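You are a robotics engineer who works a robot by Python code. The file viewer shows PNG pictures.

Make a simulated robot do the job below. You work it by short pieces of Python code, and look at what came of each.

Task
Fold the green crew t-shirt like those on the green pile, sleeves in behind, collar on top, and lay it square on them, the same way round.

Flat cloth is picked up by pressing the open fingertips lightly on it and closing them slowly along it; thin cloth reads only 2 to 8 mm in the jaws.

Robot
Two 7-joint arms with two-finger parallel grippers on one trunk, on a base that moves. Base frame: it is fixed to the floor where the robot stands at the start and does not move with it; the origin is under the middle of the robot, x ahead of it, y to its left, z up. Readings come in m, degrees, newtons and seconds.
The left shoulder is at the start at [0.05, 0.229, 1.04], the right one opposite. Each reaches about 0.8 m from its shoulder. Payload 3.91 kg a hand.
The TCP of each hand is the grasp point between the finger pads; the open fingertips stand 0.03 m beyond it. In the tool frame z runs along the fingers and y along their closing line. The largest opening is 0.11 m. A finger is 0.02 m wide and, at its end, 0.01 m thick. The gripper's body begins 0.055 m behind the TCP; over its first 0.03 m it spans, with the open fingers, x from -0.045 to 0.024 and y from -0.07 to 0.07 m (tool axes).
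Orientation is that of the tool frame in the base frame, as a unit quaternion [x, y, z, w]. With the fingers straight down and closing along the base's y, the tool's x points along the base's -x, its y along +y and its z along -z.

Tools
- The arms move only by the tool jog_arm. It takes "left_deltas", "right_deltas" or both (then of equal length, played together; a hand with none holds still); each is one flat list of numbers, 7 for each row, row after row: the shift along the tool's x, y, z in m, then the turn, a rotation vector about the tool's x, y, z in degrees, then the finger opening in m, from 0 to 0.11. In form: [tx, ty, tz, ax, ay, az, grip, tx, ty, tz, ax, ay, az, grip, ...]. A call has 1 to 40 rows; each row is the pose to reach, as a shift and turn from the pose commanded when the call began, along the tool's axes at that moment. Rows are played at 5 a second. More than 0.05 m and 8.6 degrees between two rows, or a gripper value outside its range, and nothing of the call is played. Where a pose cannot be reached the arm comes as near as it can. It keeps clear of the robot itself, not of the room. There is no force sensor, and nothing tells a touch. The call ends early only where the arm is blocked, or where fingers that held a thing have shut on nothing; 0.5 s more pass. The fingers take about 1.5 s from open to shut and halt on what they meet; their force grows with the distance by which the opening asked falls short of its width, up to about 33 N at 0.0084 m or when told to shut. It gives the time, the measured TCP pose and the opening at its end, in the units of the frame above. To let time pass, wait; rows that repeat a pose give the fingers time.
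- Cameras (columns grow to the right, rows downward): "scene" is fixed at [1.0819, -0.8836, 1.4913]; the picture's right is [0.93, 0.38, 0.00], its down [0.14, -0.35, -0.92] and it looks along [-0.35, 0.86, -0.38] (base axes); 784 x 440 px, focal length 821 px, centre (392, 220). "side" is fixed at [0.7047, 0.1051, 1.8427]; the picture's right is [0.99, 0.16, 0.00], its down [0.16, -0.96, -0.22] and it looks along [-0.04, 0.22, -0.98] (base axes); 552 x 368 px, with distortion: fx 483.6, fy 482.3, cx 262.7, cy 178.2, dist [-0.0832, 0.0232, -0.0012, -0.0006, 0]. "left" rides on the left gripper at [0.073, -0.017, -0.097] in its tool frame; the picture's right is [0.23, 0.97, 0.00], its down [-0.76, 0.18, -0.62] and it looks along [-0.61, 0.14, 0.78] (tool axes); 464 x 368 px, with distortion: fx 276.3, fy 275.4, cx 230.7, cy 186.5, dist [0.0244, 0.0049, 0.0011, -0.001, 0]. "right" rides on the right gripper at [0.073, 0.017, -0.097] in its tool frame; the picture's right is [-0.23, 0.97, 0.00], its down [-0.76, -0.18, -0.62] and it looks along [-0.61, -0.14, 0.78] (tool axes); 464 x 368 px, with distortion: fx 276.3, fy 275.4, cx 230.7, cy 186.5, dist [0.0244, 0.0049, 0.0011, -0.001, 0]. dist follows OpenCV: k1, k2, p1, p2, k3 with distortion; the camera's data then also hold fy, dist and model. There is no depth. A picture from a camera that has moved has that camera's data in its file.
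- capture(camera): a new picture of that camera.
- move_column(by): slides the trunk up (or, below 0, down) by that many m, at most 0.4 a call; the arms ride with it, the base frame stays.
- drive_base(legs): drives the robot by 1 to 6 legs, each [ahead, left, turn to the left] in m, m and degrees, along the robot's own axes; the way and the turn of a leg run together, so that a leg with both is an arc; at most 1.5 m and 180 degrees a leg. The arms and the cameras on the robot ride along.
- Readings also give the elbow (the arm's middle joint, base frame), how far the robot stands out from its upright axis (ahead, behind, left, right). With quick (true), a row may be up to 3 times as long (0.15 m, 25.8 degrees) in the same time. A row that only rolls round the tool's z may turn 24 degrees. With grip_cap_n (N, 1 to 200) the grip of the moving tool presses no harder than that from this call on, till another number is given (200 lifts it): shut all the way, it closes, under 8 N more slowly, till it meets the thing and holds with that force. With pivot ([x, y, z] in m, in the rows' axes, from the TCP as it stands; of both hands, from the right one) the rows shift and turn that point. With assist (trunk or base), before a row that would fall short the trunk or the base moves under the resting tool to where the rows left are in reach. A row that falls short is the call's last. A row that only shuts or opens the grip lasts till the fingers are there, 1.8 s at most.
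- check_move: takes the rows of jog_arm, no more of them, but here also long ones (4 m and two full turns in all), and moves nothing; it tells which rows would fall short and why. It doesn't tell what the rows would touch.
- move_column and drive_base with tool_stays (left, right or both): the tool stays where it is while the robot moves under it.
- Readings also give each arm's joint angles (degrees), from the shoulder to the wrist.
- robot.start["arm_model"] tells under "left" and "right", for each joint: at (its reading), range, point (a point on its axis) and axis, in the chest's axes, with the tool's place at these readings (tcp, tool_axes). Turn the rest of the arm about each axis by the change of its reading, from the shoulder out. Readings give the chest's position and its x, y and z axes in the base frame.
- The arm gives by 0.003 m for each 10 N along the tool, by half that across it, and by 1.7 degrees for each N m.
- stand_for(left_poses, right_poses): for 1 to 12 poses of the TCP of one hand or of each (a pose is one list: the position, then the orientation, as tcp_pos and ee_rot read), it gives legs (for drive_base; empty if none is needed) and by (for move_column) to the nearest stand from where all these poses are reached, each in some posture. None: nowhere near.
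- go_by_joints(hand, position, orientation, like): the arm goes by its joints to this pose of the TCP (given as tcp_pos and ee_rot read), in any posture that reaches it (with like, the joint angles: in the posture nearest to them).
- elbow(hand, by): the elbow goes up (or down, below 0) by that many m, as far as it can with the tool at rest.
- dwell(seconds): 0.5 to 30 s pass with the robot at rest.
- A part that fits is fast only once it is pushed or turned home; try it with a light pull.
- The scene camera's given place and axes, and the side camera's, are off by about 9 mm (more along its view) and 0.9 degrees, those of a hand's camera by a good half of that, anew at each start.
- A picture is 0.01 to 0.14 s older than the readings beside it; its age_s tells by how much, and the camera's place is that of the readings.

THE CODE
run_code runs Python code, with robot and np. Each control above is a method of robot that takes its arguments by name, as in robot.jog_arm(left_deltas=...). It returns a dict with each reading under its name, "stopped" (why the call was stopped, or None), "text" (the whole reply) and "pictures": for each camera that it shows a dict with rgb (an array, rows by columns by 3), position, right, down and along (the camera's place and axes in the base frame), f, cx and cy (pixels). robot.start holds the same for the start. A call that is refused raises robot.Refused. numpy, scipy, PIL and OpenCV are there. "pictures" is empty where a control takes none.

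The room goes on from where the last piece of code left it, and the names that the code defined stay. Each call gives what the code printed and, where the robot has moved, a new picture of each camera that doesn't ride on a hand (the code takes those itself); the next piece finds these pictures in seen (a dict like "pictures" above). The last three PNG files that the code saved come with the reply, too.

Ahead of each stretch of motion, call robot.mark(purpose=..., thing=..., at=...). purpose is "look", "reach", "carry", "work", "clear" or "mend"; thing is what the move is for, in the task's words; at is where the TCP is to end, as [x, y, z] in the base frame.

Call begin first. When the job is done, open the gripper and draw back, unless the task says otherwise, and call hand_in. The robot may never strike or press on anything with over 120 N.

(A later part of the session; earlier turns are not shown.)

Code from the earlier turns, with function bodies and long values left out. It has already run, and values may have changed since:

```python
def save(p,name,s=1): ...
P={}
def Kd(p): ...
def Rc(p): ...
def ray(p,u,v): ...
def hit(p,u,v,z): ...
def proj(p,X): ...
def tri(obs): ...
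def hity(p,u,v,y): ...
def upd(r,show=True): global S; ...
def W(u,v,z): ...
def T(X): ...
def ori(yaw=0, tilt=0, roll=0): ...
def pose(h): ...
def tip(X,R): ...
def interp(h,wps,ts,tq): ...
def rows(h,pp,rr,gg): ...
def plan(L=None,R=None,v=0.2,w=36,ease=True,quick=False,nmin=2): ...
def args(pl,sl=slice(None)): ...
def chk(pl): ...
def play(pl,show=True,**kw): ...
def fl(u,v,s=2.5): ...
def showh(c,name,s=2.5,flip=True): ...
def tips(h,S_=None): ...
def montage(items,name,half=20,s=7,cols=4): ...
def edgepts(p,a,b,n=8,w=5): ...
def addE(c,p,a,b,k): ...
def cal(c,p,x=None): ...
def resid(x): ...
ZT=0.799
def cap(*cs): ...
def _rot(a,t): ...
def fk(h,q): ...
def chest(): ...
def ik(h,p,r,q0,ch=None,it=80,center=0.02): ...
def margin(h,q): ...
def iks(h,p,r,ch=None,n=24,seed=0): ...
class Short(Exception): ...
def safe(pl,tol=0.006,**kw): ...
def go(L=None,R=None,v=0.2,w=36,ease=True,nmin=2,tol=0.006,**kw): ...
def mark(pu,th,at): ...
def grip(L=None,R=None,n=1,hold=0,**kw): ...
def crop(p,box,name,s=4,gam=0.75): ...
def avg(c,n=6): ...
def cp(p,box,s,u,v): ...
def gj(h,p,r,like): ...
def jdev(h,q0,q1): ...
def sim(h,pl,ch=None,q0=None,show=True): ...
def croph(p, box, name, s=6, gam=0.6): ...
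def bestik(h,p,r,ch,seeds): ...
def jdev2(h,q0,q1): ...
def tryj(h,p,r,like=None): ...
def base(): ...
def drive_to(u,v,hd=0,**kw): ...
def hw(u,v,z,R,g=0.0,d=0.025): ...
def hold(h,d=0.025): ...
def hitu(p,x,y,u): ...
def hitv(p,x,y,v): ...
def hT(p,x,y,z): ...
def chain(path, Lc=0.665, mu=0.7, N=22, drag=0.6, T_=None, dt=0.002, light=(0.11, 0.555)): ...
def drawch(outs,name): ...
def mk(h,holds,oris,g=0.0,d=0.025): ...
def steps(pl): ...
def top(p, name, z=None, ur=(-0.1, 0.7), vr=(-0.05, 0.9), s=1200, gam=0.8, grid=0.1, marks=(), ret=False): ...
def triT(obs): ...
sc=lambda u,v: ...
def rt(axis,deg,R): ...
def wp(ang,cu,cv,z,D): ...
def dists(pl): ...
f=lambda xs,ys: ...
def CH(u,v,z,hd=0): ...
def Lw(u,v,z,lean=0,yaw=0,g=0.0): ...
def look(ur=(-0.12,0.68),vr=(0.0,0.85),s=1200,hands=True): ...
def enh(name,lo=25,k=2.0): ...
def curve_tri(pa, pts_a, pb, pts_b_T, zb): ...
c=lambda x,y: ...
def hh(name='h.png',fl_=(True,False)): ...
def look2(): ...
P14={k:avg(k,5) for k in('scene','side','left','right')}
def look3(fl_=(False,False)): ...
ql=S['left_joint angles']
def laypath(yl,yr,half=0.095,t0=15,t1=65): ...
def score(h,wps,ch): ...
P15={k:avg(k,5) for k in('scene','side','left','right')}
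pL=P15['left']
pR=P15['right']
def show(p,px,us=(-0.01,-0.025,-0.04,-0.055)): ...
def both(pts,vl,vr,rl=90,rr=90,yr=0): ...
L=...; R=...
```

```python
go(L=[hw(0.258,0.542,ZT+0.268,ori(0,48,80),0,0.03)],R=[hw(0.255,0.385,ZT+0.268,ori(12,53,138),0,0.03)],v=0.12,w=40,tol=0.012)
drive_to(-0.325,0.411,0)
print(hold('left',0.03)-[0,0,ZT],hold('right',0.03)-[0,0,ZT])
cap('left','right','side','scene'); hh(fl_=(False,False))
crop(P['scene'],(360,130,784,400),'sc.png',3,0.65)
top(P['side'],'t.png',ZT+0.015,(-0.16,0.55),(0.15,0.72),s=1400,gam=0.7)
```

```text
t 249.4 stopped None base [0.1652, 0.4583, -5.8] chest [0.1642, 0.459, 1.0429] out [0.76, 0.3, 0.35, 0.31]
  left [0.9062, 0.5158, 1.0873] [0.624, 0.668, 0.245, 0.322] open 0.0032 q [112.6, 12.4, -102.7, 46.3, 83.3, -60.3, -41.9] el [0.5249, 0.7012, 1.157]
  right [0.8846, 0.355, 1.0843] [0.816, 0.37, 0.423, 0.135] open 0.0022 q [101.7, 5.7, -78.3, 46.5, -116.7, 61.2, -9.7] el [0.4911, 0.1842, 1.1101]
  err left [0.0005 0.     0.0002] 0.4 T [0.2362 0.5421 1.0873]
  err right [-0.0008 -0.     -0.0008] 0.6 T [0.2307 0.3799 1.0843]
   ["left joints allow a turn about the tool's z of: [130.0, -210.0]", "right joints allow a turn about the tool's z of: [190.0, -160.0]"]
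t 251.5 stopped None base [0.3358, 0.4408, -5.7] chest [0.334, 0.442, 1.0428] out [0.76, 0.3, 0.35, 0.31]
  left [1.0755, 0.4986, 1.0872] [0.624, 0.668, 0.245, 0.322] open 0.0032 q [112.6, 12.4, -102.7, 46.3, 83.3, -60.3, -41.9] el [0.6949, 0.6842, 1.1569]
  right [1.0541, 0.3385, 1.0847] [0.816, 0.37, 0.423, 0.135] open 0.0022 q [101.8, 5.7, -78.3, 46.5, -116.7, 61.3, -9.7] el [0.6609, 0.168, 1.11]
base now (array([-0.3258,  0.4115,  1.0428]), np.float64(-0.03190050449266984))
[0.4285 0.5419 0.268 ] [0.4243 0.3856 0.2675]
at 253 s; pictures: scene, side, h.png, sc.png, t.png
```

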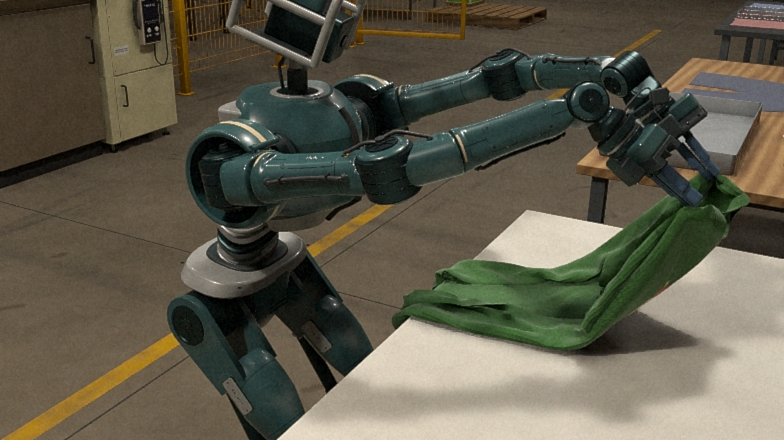

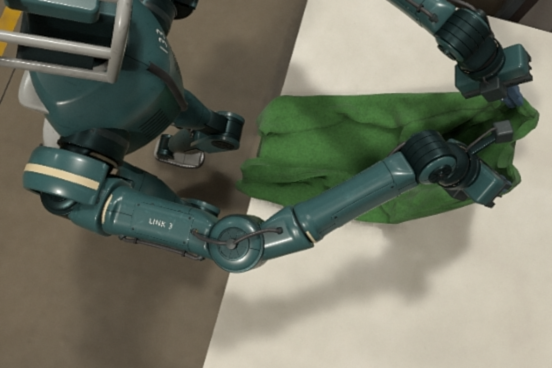

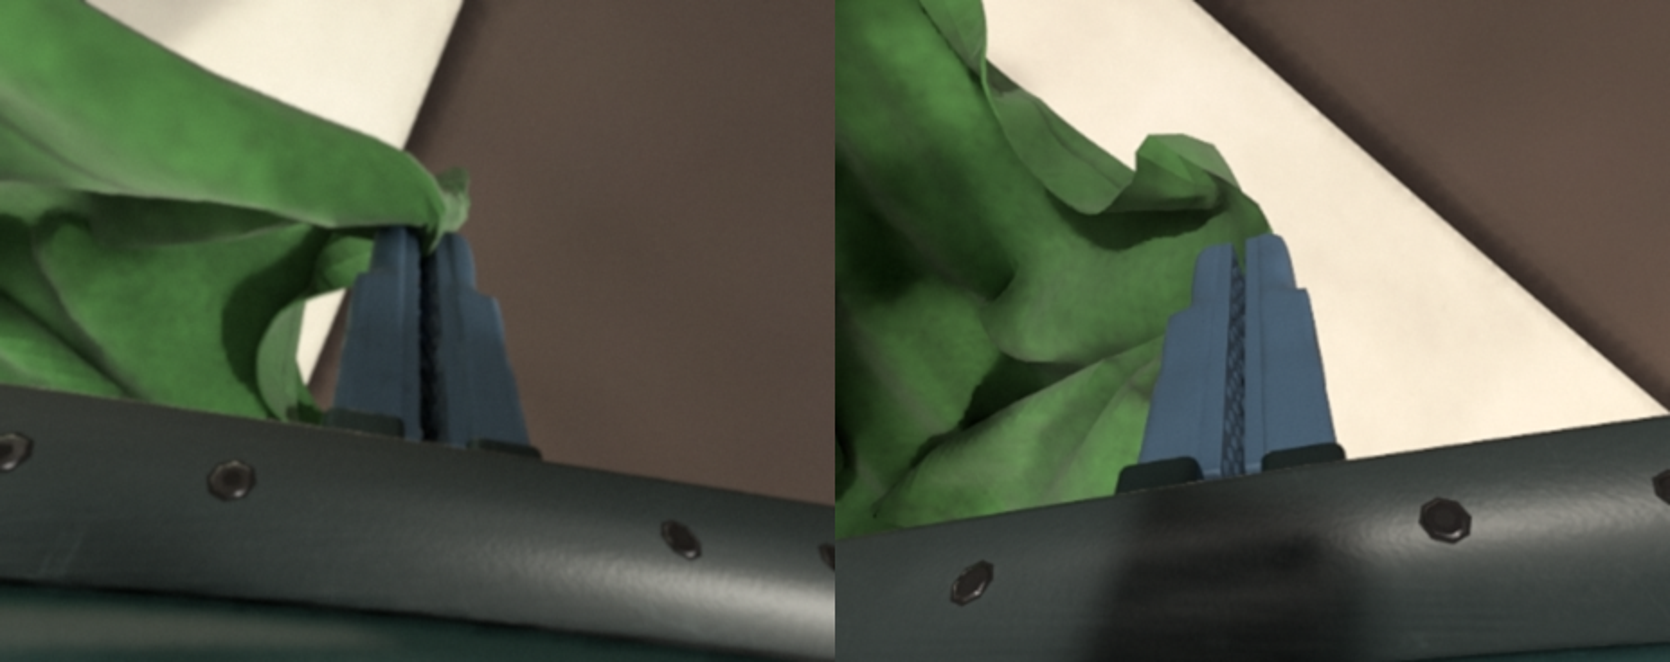

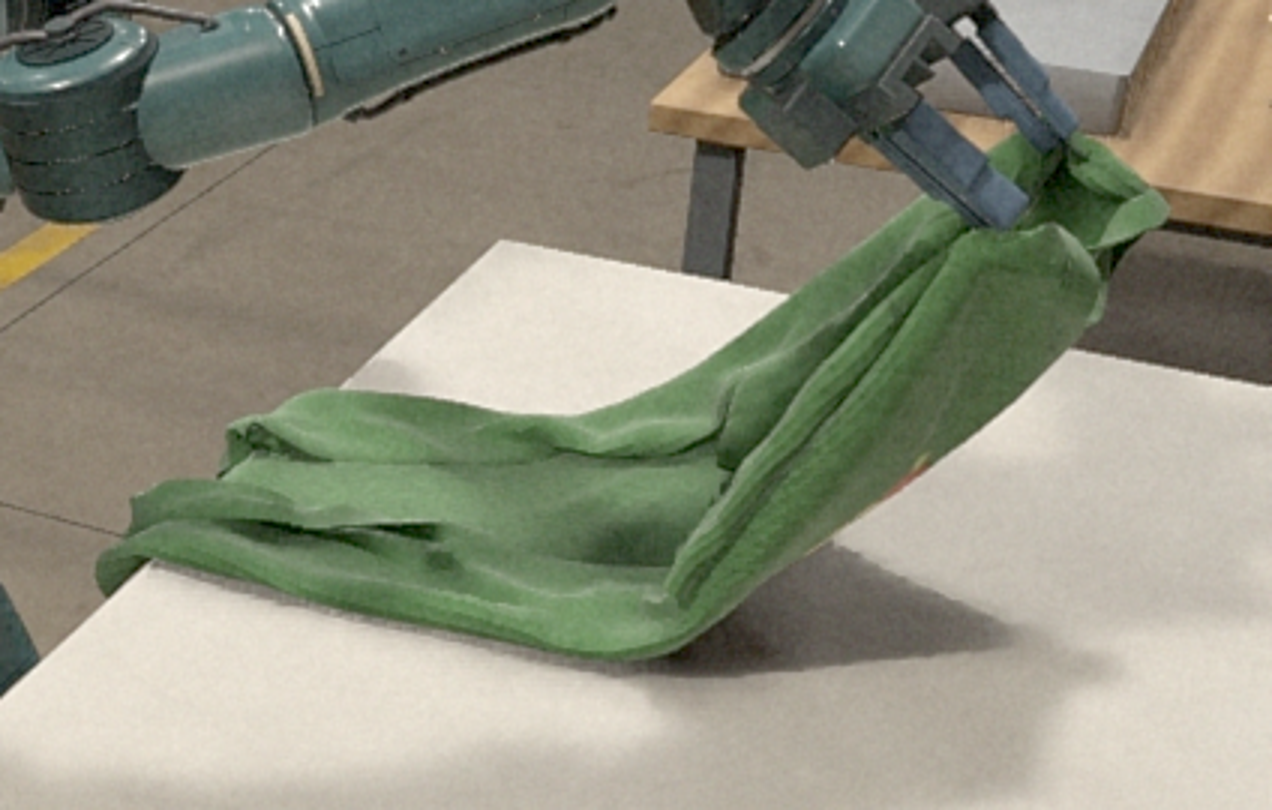

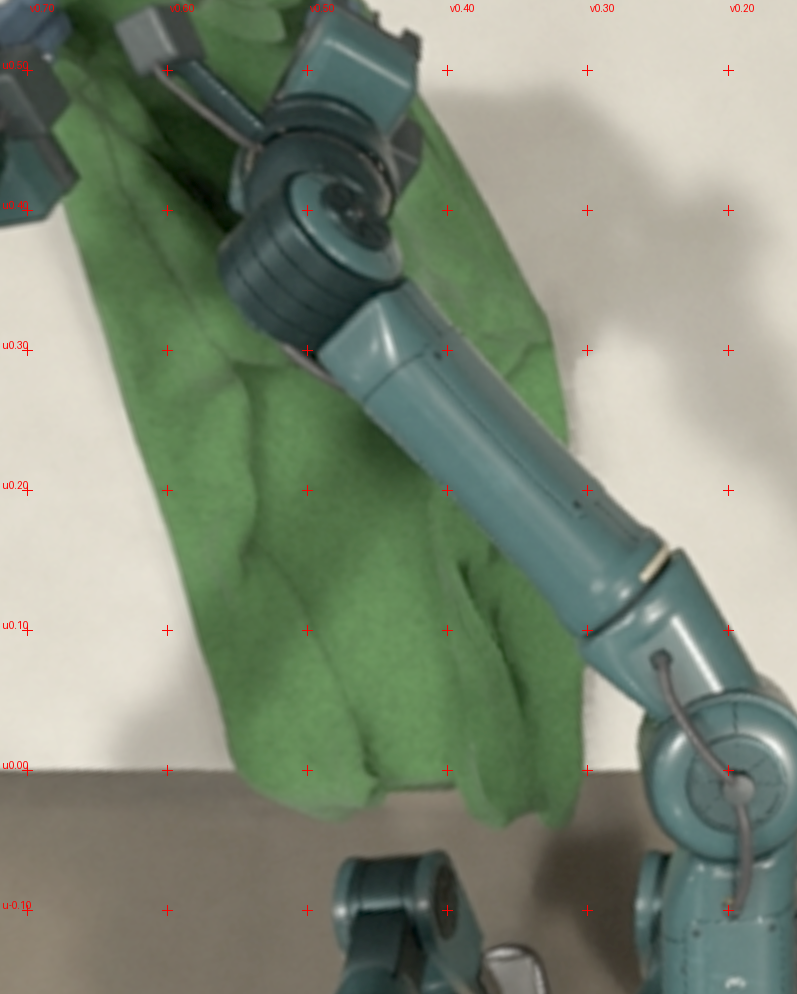

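```python
mark('work','green t-shirt: fold the collar end over onto the hem',W(-0.04,0.54,ZT+0.075))
pts=[(0.42,0.288),(0.385,0.31),(0.33,0.315)]
go(L=[hw(u+0.003,0.545,ZT+z,ori(0,t,80),0,0.03) for (u,z),t in zip(pts,(48,46,42))],R=[hw(u,0.392,ZT+z,ori(12,t,138),0,0.03) for (u,z),t in zip(pts,(52,48,43))],v=0.14,tol=0.012)
drive_to(-0.486,0.411,0)
print(hold('left',0.03)-[0,0,ZT],hold('right',0.03)-[0,0,ZT])
look2()
```

```text
t 254.6 stopped None base [0.3369, 0.4448, -5.6] chest [0.3344, 0.4419, 1.0433] out [0.67, 0.3, 0.4, 0.34]
  left [0.9822, 0.5101, 1.1364] [0.635, 0.684, 0.216, 0.287] open 0.0032 q [122.9, 22.9, -100.6, 69.1, 87.0, -73.7, -32.5] el [0.664, 0.7421, 1.2002]
  right [0.965, 0.354, 1.1364] [0.849, 0.381, 0.35, 0.112] open 0.0022 q [109.1, 10.3, -75.5, 61.8, -109.4, 81.3, -2.4] el [0.6459, 0.144, 1.149]
  err left [-0.0007 -0.0009  0.0001] 0.2 T [0.3123 0.544  1.1364]
  err right [ 0.0007 -0.0009  0.0005] 0.1 T [0.3108 0.387  1.1364]
   ["left joints allow a turn about the tool's z of: [140.0, -200.0]", "right joints allow a turn about the tool's z of: [180.0, -170.0]"]
t 256.7 stopped None base [0.1747, 0.4554, -5.7] chest [0.1734, 0.457, 1.0433] out [0.67, 0.3, 0.4, 0.34]
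  left [0.8213, 0.5255, 1.1364] [0.635, 0.684, 0.216, 0.287] open 0.0032 q [122.9, 23.0, -100.6, 69.2, 87.0, -73.7, -32.5] el [0.5031, 0.758, 1.2]
  right [0.8038, 0.3695, 1.1364] [0.849, 0.381, 0.35, 0.112] open 0.0022 q [109.1, 10.3, -75.5, 61.8, -109.4, 81.3, -2.4] el [0.485, 0.1591, 1.1492]
base now (array([-0.4871,  0.4104,  1.0433]), np.float64(-0.026200318390321928))
[0.1708 0.5432 0.3151] [0.1689 0.3906 0.3155]
at 259 s; pictures: scene, side, h.png, sc.png, t.png
```

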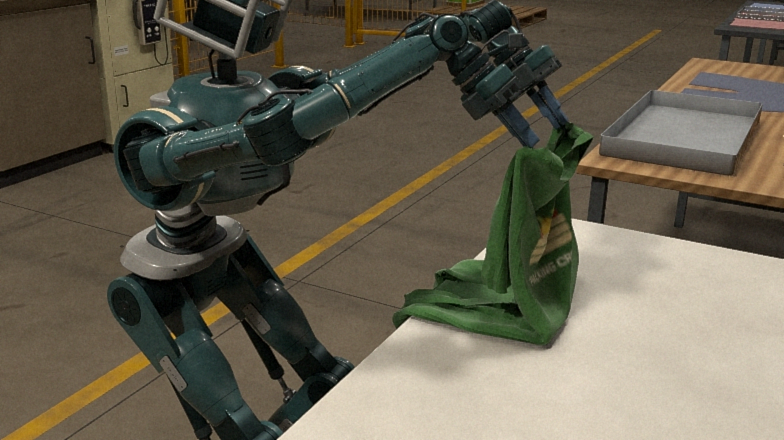

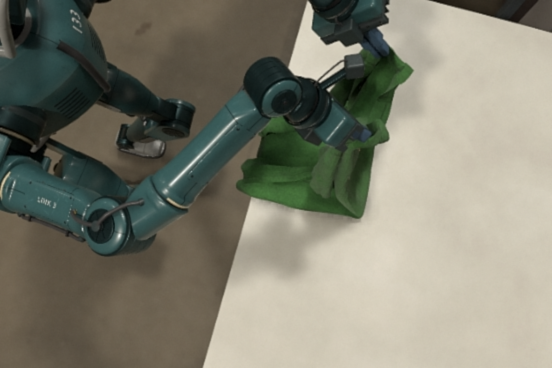

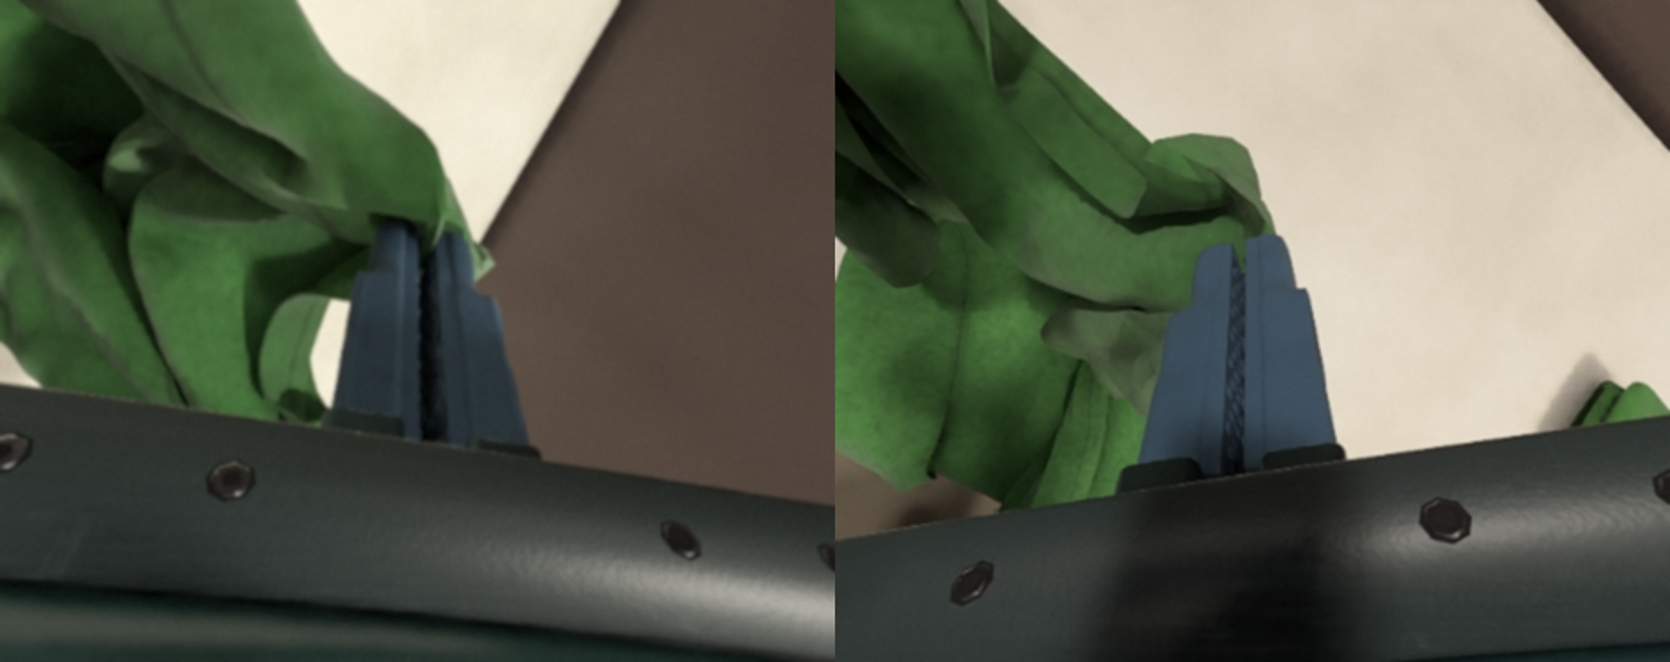

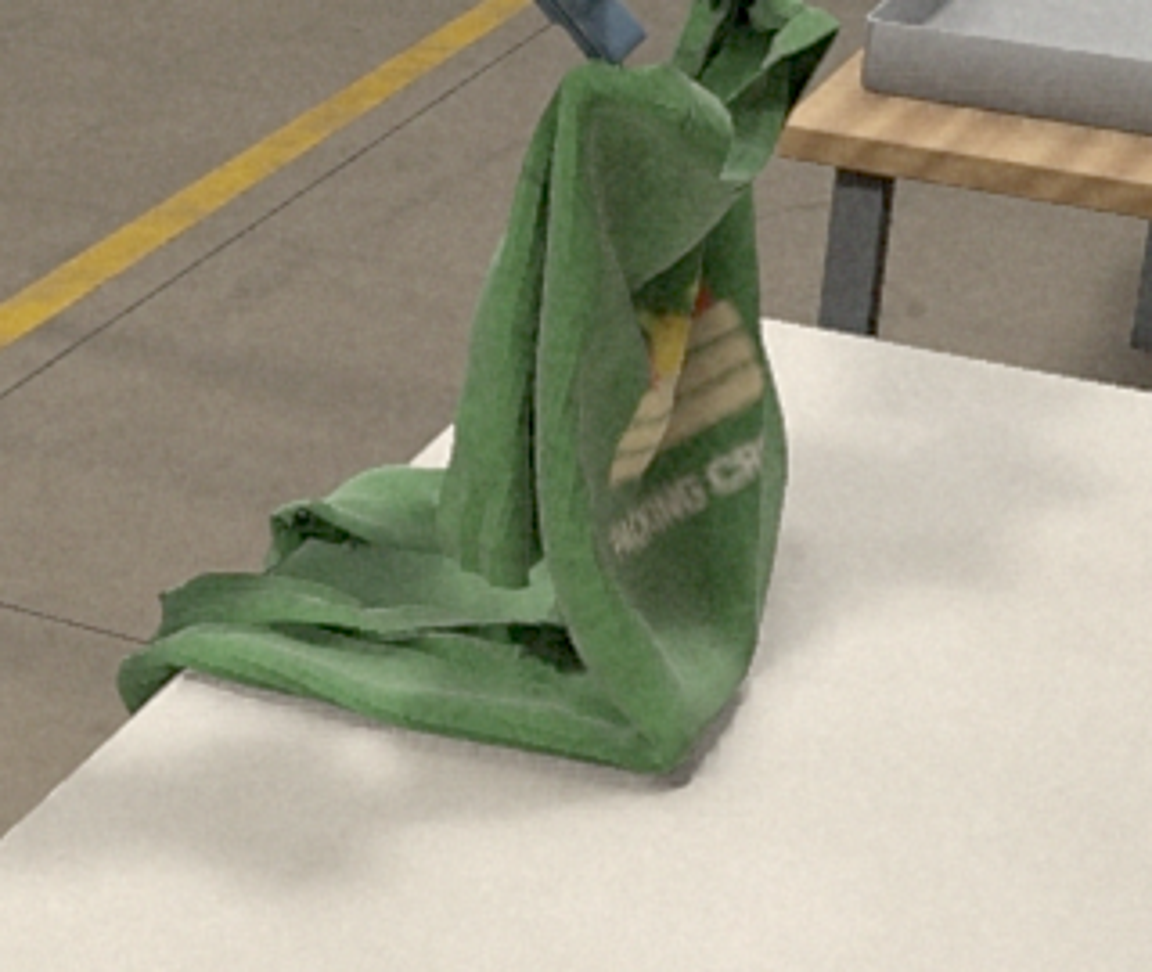

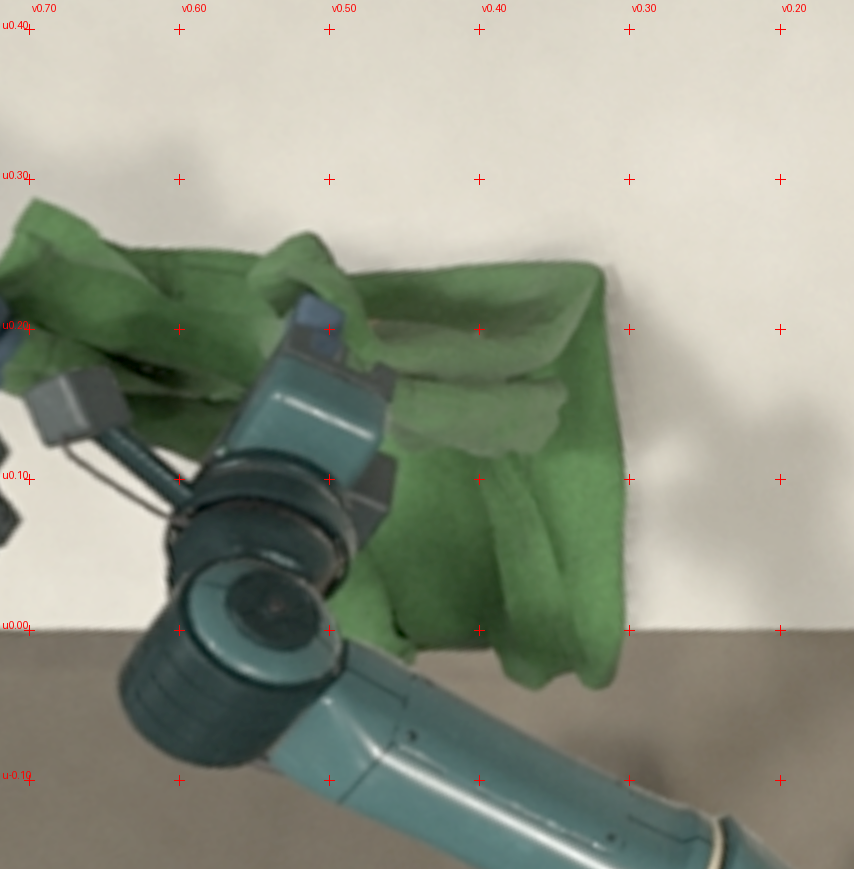

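```python
P16={k:avg(k,4) for k in('scene','side','left','right')}
crop(P16['left'],(0,0,330,260),'a.png',3,0.55); crop(P16['right'],(0,0,330,300),'b.png',3,0.55); crop(P16['side'],(225,40,425,230),'c.png',5,0.55)
for z in(0.08,0.11,0.14): print(z,hT(P16['right'],39,158,ZT+z).round(3))
```

```text
0.08 [0.1   0.519 0.879]
0.11 [0.102 0.511 0.909]
0.14 [0.104 0.502 0.939]
at 259 s; pictures: a.png, b.png, c.png
```

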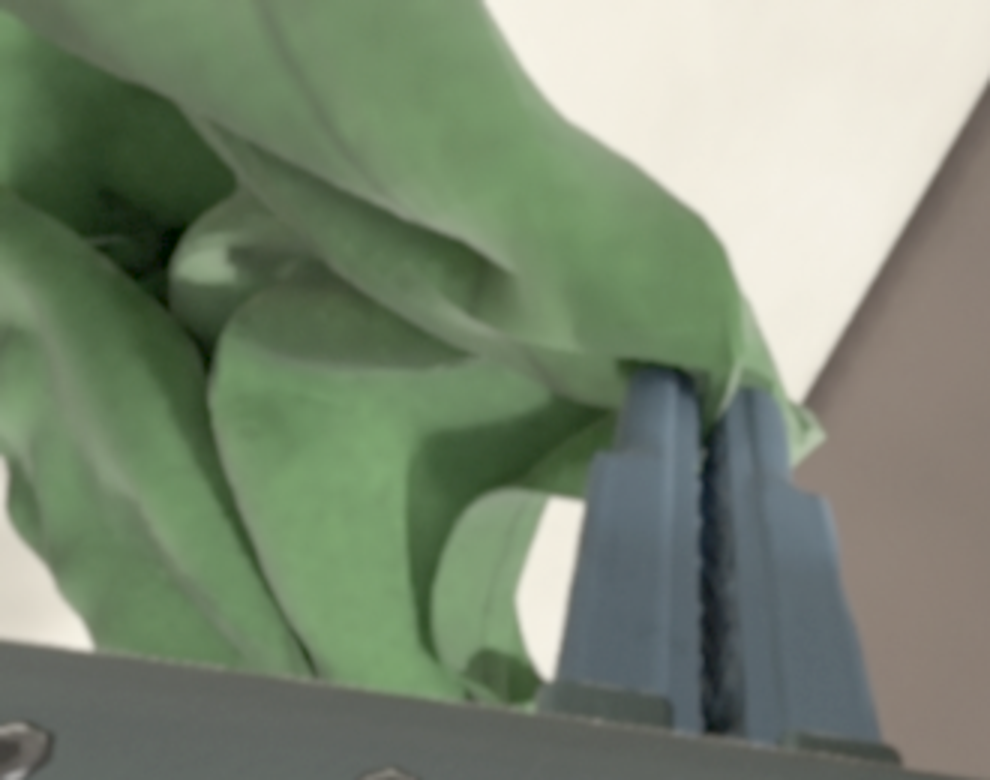

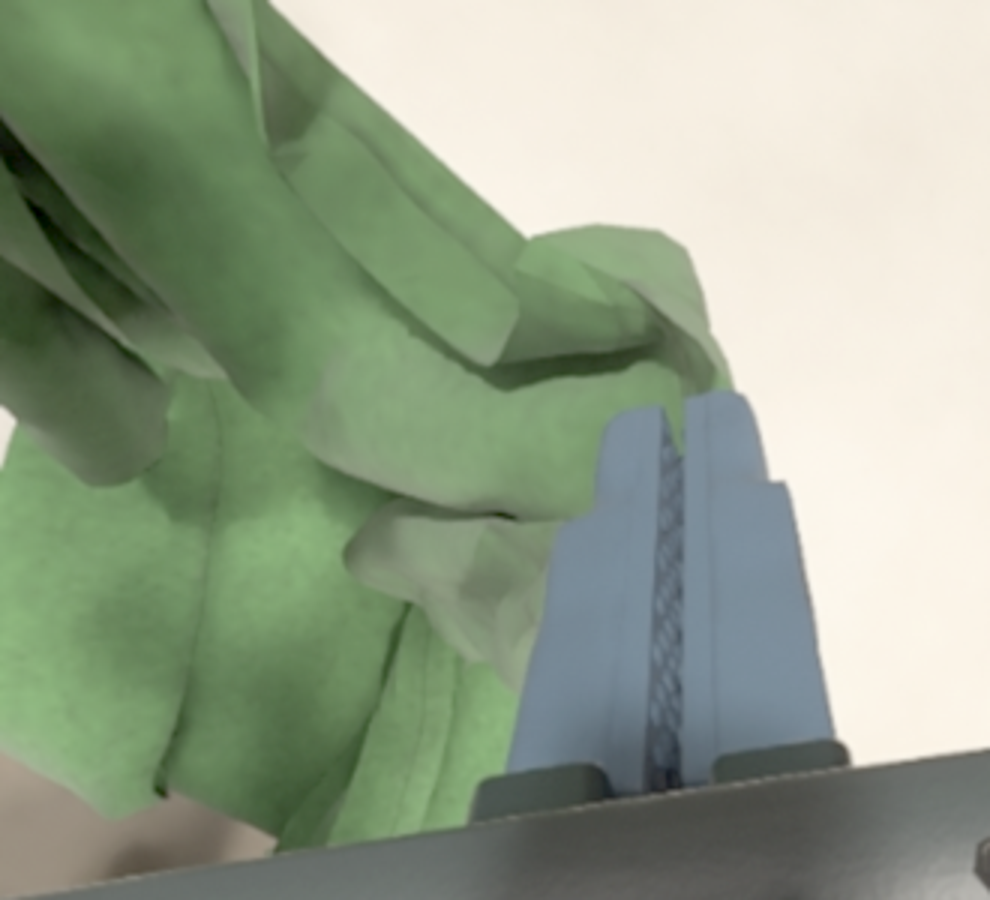

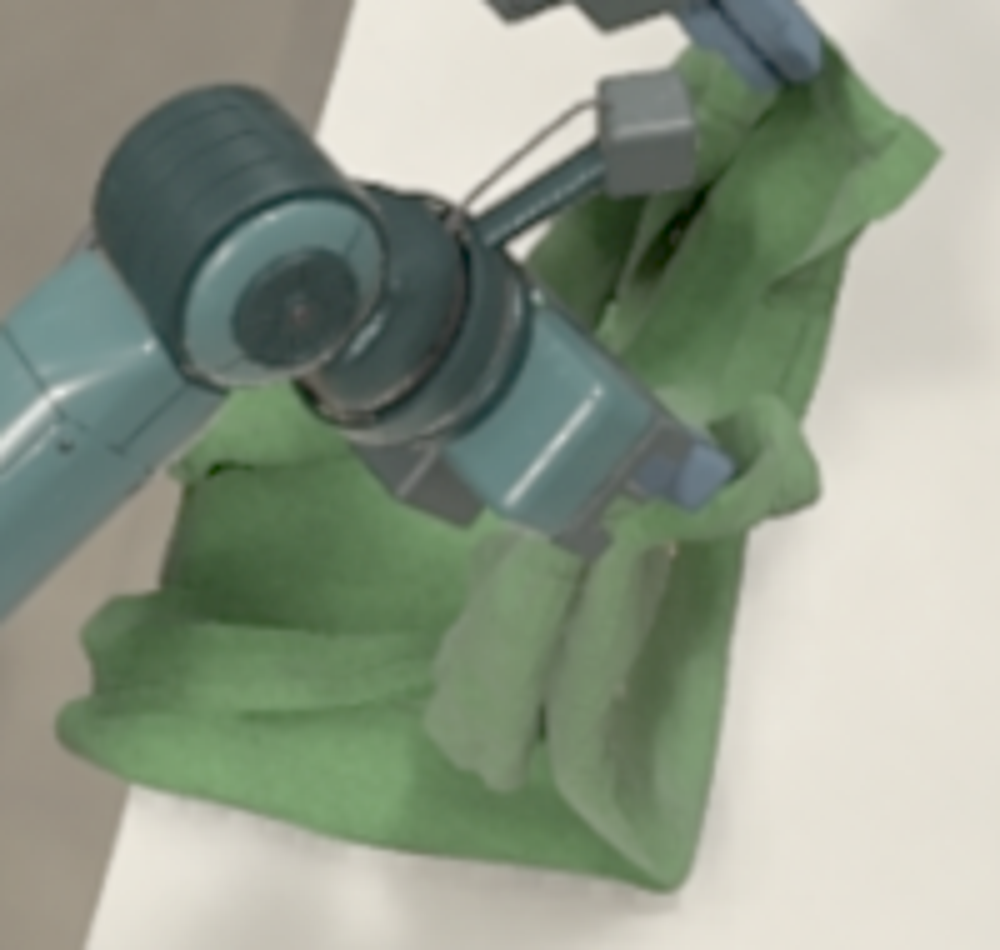

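```python
L=[hw(0.158,0.556,ZT+0.265,ori(0,42,80),0,0.03),hw(0.125,0.55,ZT+0.215,ori(0,42,80),0,0.03),hw(0.072,0.538,ZT+0.175,ori(0,44,83),0,0.03),hw(0.028,0.528,ZT+0.137,ori(0,46,86),0,0.03)]
R=[hw(0.16,0.404,ZT+0.265,ori(12,43,138),0,0.03),hw(0.13,0.398,ZT+0.215,ori(12,43,138),0,0.03),hw(0.08,0.38,ZT+0.175,ori(10,44,130),0,0.03),hw(0.04,0.35,ZT+0.137,ori(7,46,115),0,0.03)]
go(L,R,v=0.14,tol=0.012)
look2()
```

```text
t 261.5 stopped None base [0.1739, 0.4583, -6.2] chest [0.1731, 0.4572, 1.0444] out [0.54, 0.3, 0.47, 0.43]
  left [0.6772, 0.5255, 0.9568] [0.66, 0.642, 0.251, 0.298] open 0.0032 q [117.1, 37.1, -110.8, 122.0, 59.0, -72.5, 6.7] el [0.4951, 0.8281, 1.1561]
  right [0.67, 0.3437, 0.9569] [0.771, 0.504, 0.33, 0.206] open 0.0022 q [97.0, 31.9, -88.9, 116.1, -127.5, 82.3, 14.9] el [0.4548, 0.051, 1.0779]
  err left [ 0.001   0.0008 -0.    ] 0.2 T [0.0073 0.5289 0.9568]
  err right [-0.0003 -0.0001  0.0001] 0.2 T [0.0183 0.3473 0.9569]
   ["left joints allow a turn about the tool's z of: [200.0, -210.0]", "right joints allow a turn about the tool's z of: [190.0, -220.0]"]
at 262 s; pictures: scene, side, h.png, sc.png, t.png
```

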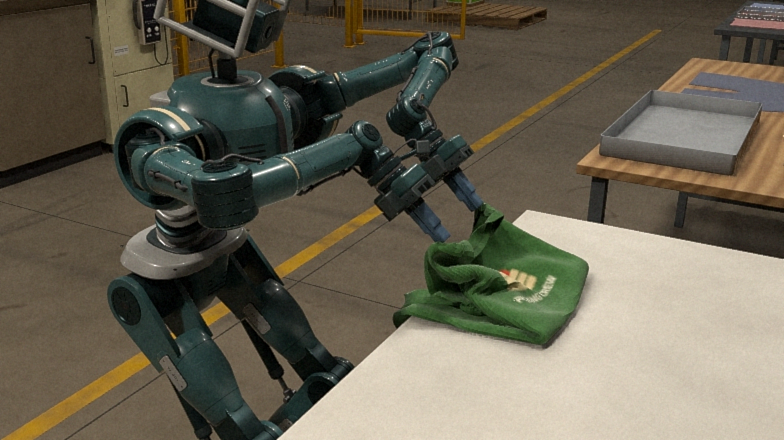

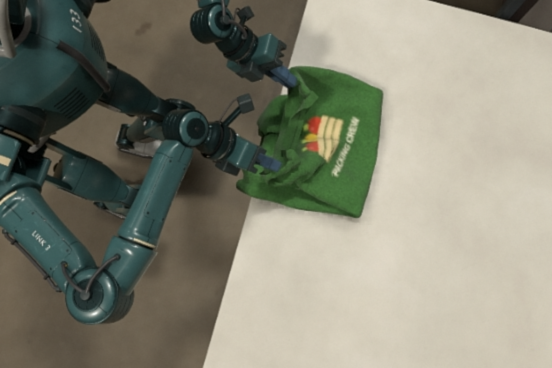

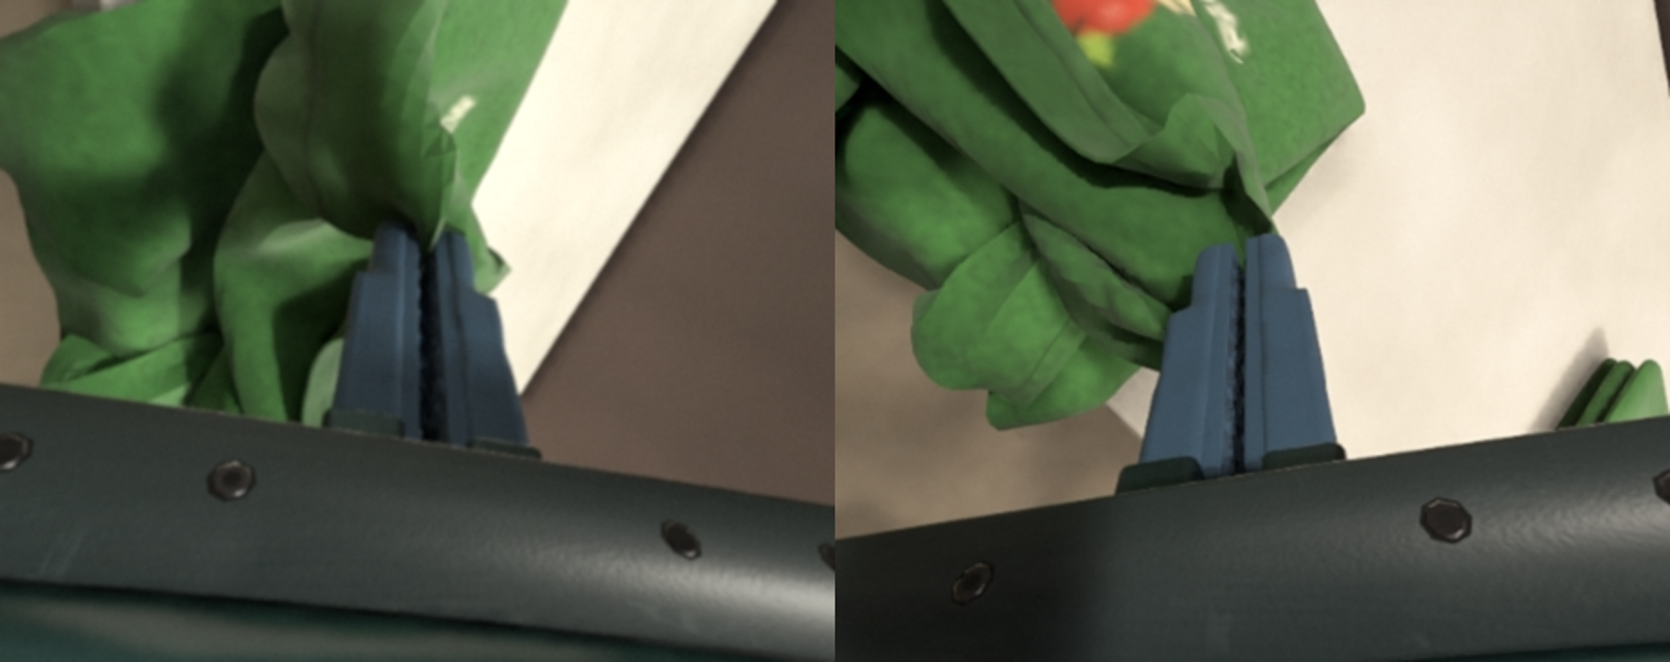

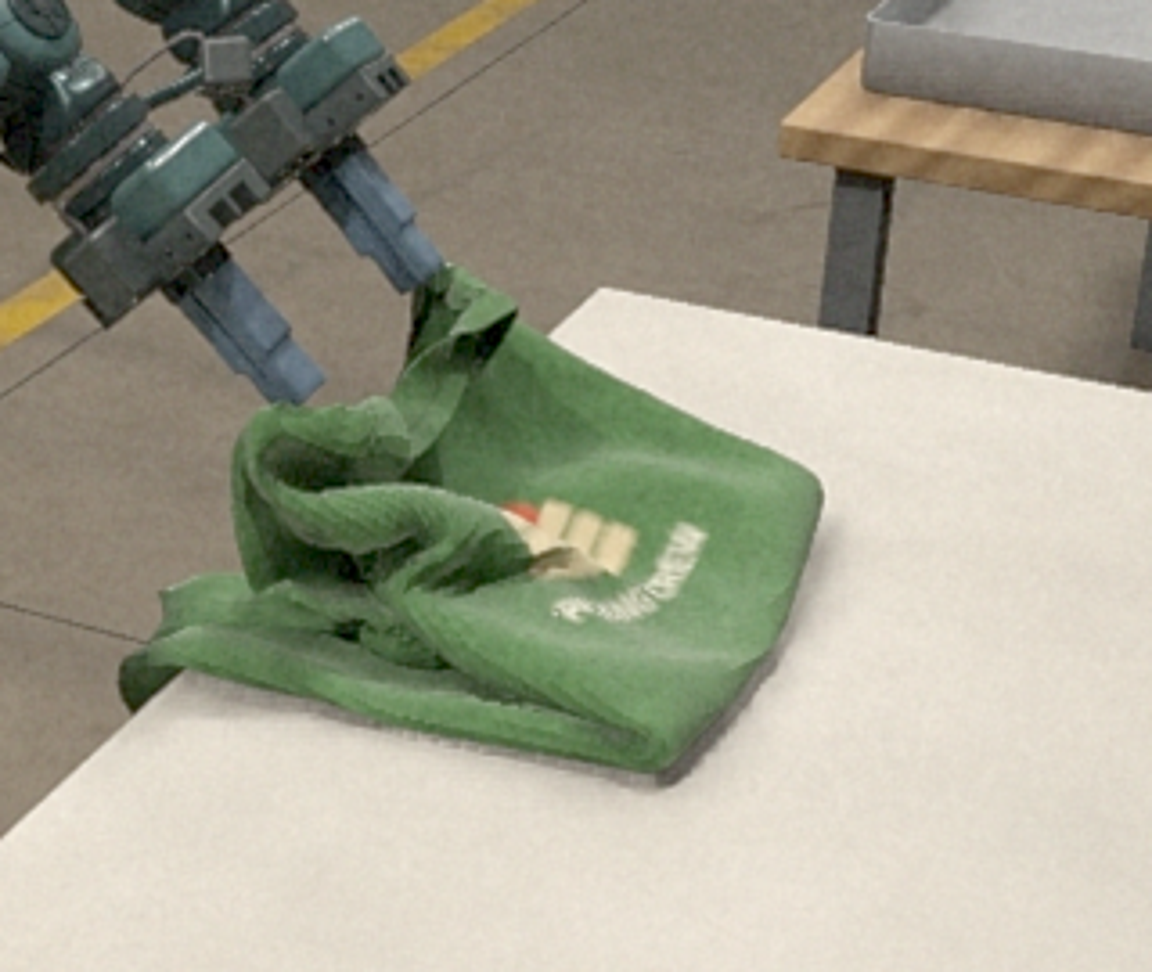

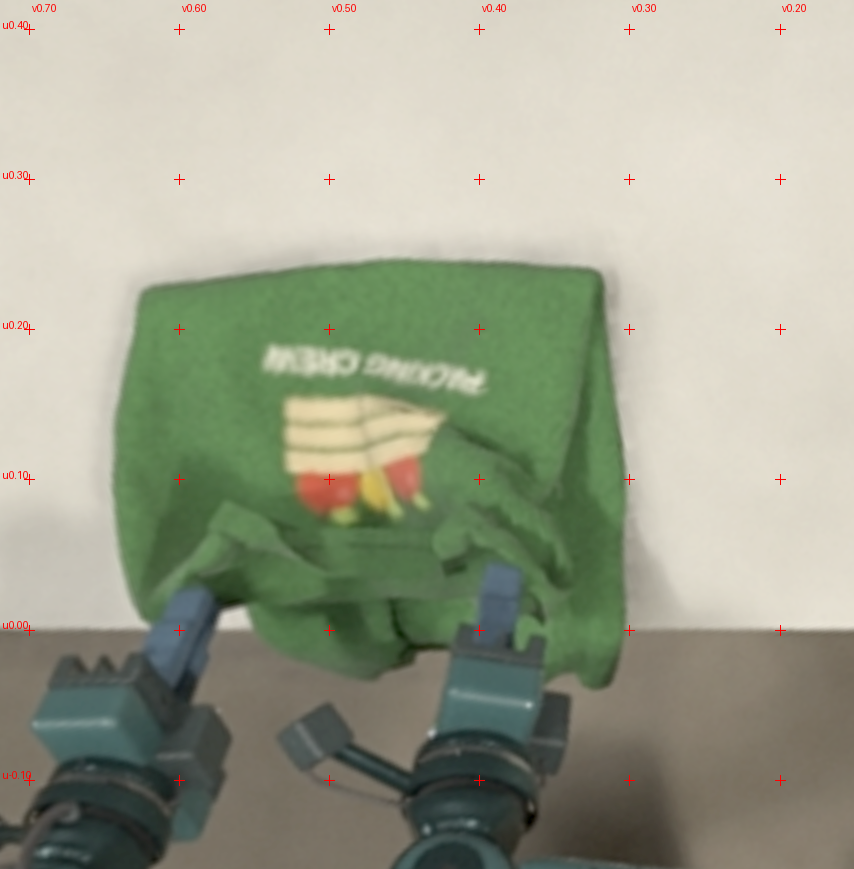

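```python
L=[hw(0.012,0.517,ZT+0.135,ori(0,48,88),0,0.03),hw(-0.006,0.508,ZT+0.118,ori(0,51,90),0,0.03),hw(-0.02,0.508,ZT+0.095,ori(0,54,90),0,0.03)]
R=[hw(0.022,0.312,ZT+0.137,ori(6,48,100),0,0.03),hw(0.003,0.284,ZT+0.12,ori(6,51,90),0,0.03),hw(-0.012,0.28,ZT+0.095,ori(6,54,88),0,0.03)]
go(L,R,v=0.09,tol=0.012)
look3()
```

```text
t 264.2 stopped None base [0.1739, 0.4583, -6.2] chest [0.1731, 0.4572, 1.0433] out [0.48, 0.3, 0.44, 0.51]
  left [0.6236, 0.5091, 0.9111] [0.661, 0.596, 0.305, 0.338] open 0.0032 q [112.3, 31.1, -116.4, 134.4, 40.1, -82.5, 23.4] el [0.516, 0.798, 1.139]
  right [0.6098, 0.2799, 0.9112] [0.618, 0.641, 0.318, 0.327] open 0.0022 q [95.8, 47.9, -101.0, 136.7, -147.0, 79.6, -0.1] el [0.3989, -0.0141, 1.0621]
  err left [-0.0002 -0.0008 -0.0005] 0.3 T [-0.0444  0.5072  0.9111]
  err right [ 0.001   0.0002 -0.0004] 0.3 T [-0.0352  0.2778  0.9112]
   ["left joints allow a turn about the tool's z of: [230.0, -240.0]", "right joints allow a turn about the tool's z of: [210.0, -210.0]"]
at 264 s; pictures: scene, side, h.png, sc.png, t.png
```

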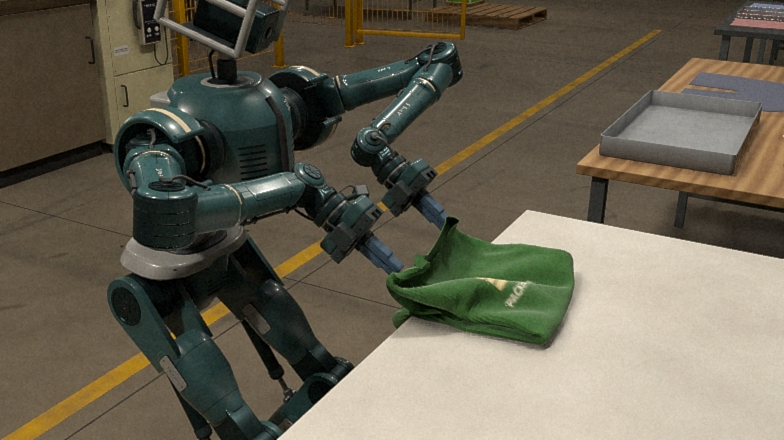

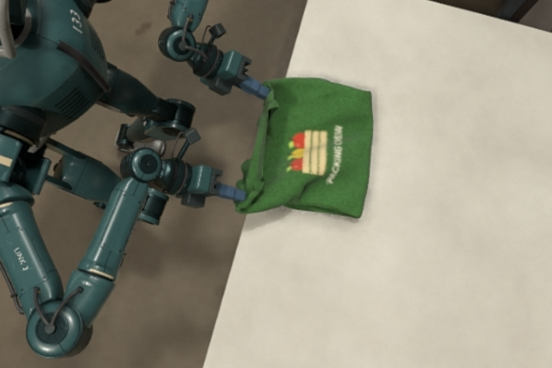

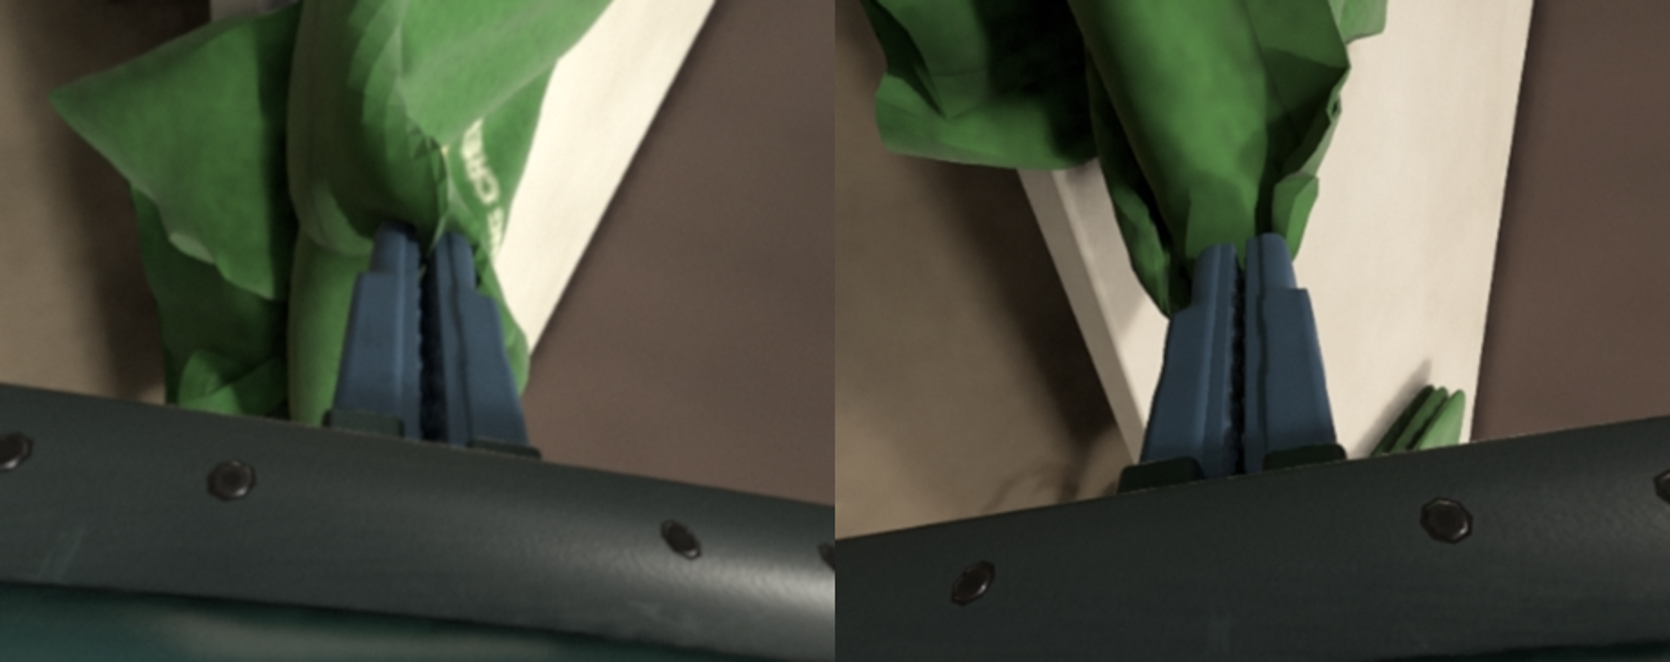

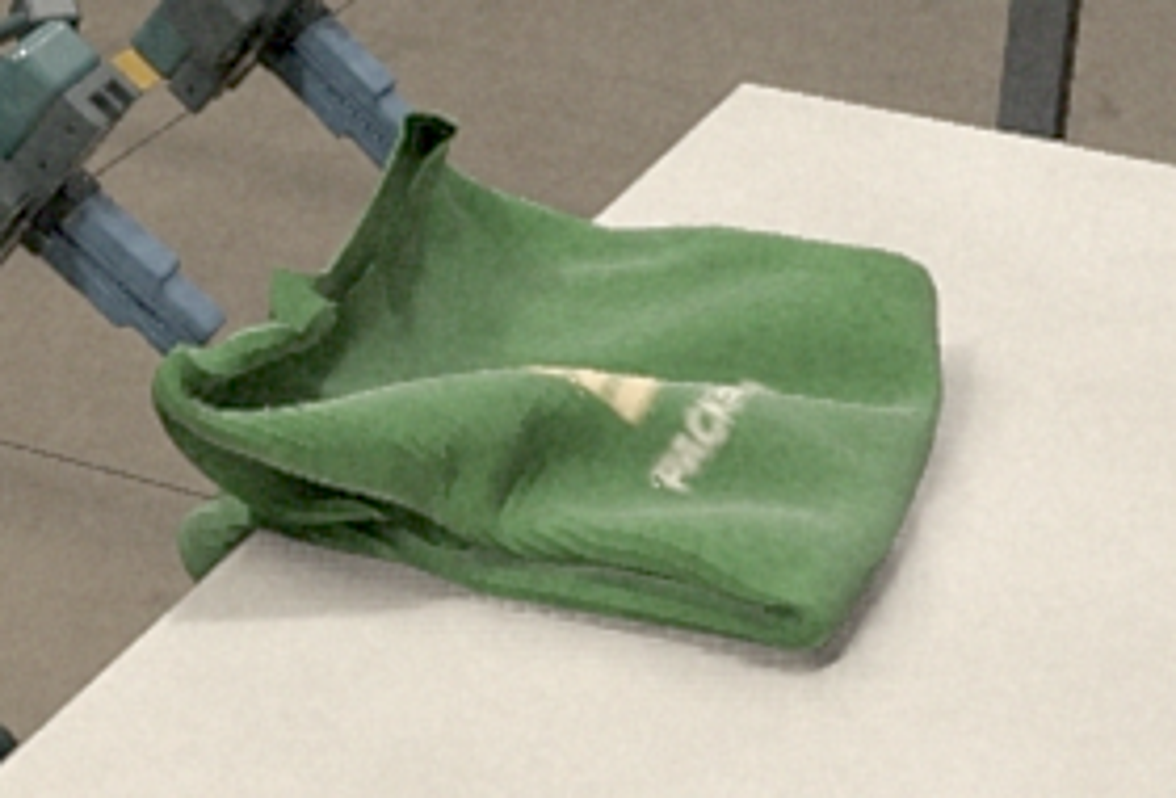

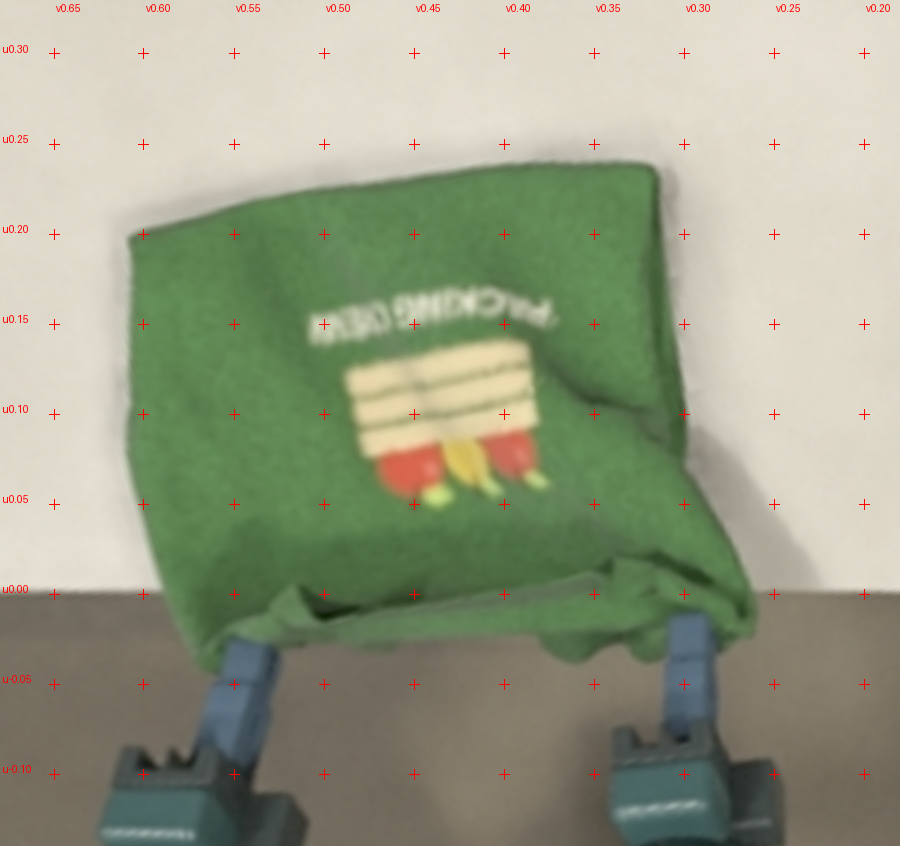

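```python
P17={k:avg(k,6) for k in('scene','side','left','right')}
crop(P17['scene'],(375,205,590,355),'a.png',5.6,0.55)
crop(P17['side'],(225,65,385,230),'b.png',6,0.6)
def sidepx(u,v,z): return np.ravel(proj(P17['side'],W(u,v,ZT+z)))[:2]
print('P of text',triT([(P17['scene'],507.8,303.8),(P17['side'],*sidepx(0.152,0.373,0.035))]))
print('crate corner',triT([(P17['scene'],501,290.5),(P17['side'],*sidepx(0.138,0.388,0.035))]))
p=P14
print('before: crate corner',triT([(P14['scene'],360+672/3.6-.5,130+665/3.6-.5),(P14['side'],*np.ravel(proj(P14['side'],W(0.215,0.361,ZT+0.04)))[:2])]),triT([(P14['scene'],360+715/3.6-.5,130+573/3.6-.5),(P14['side'],*np.ravel(proj(P14['side'],W(0.207,0.483,ZT+0.04)))[:2])]))
```

```text
P of text (array([0.1538, 0.3737, 0.0354]), [array([-1.2,  0.1]), array([ 0.9, -0.2])])
crate corner (array([0.1376, 0.3835, 0.0526]), [array([-0.5,  0. ]), array([ 0.4, -0.1])])
before: crate corner (array([0.2208, 0.3641, 0.0373]), [array([-3.5,  0.4]), array([ 2.7, -0.4])]) (array([0.2092, 0.4875, 0.0288]), [array([-0.4,  0.1]), array([ 0.3, -0.1])])
at 264 s; pictures: a.png, b.png
```

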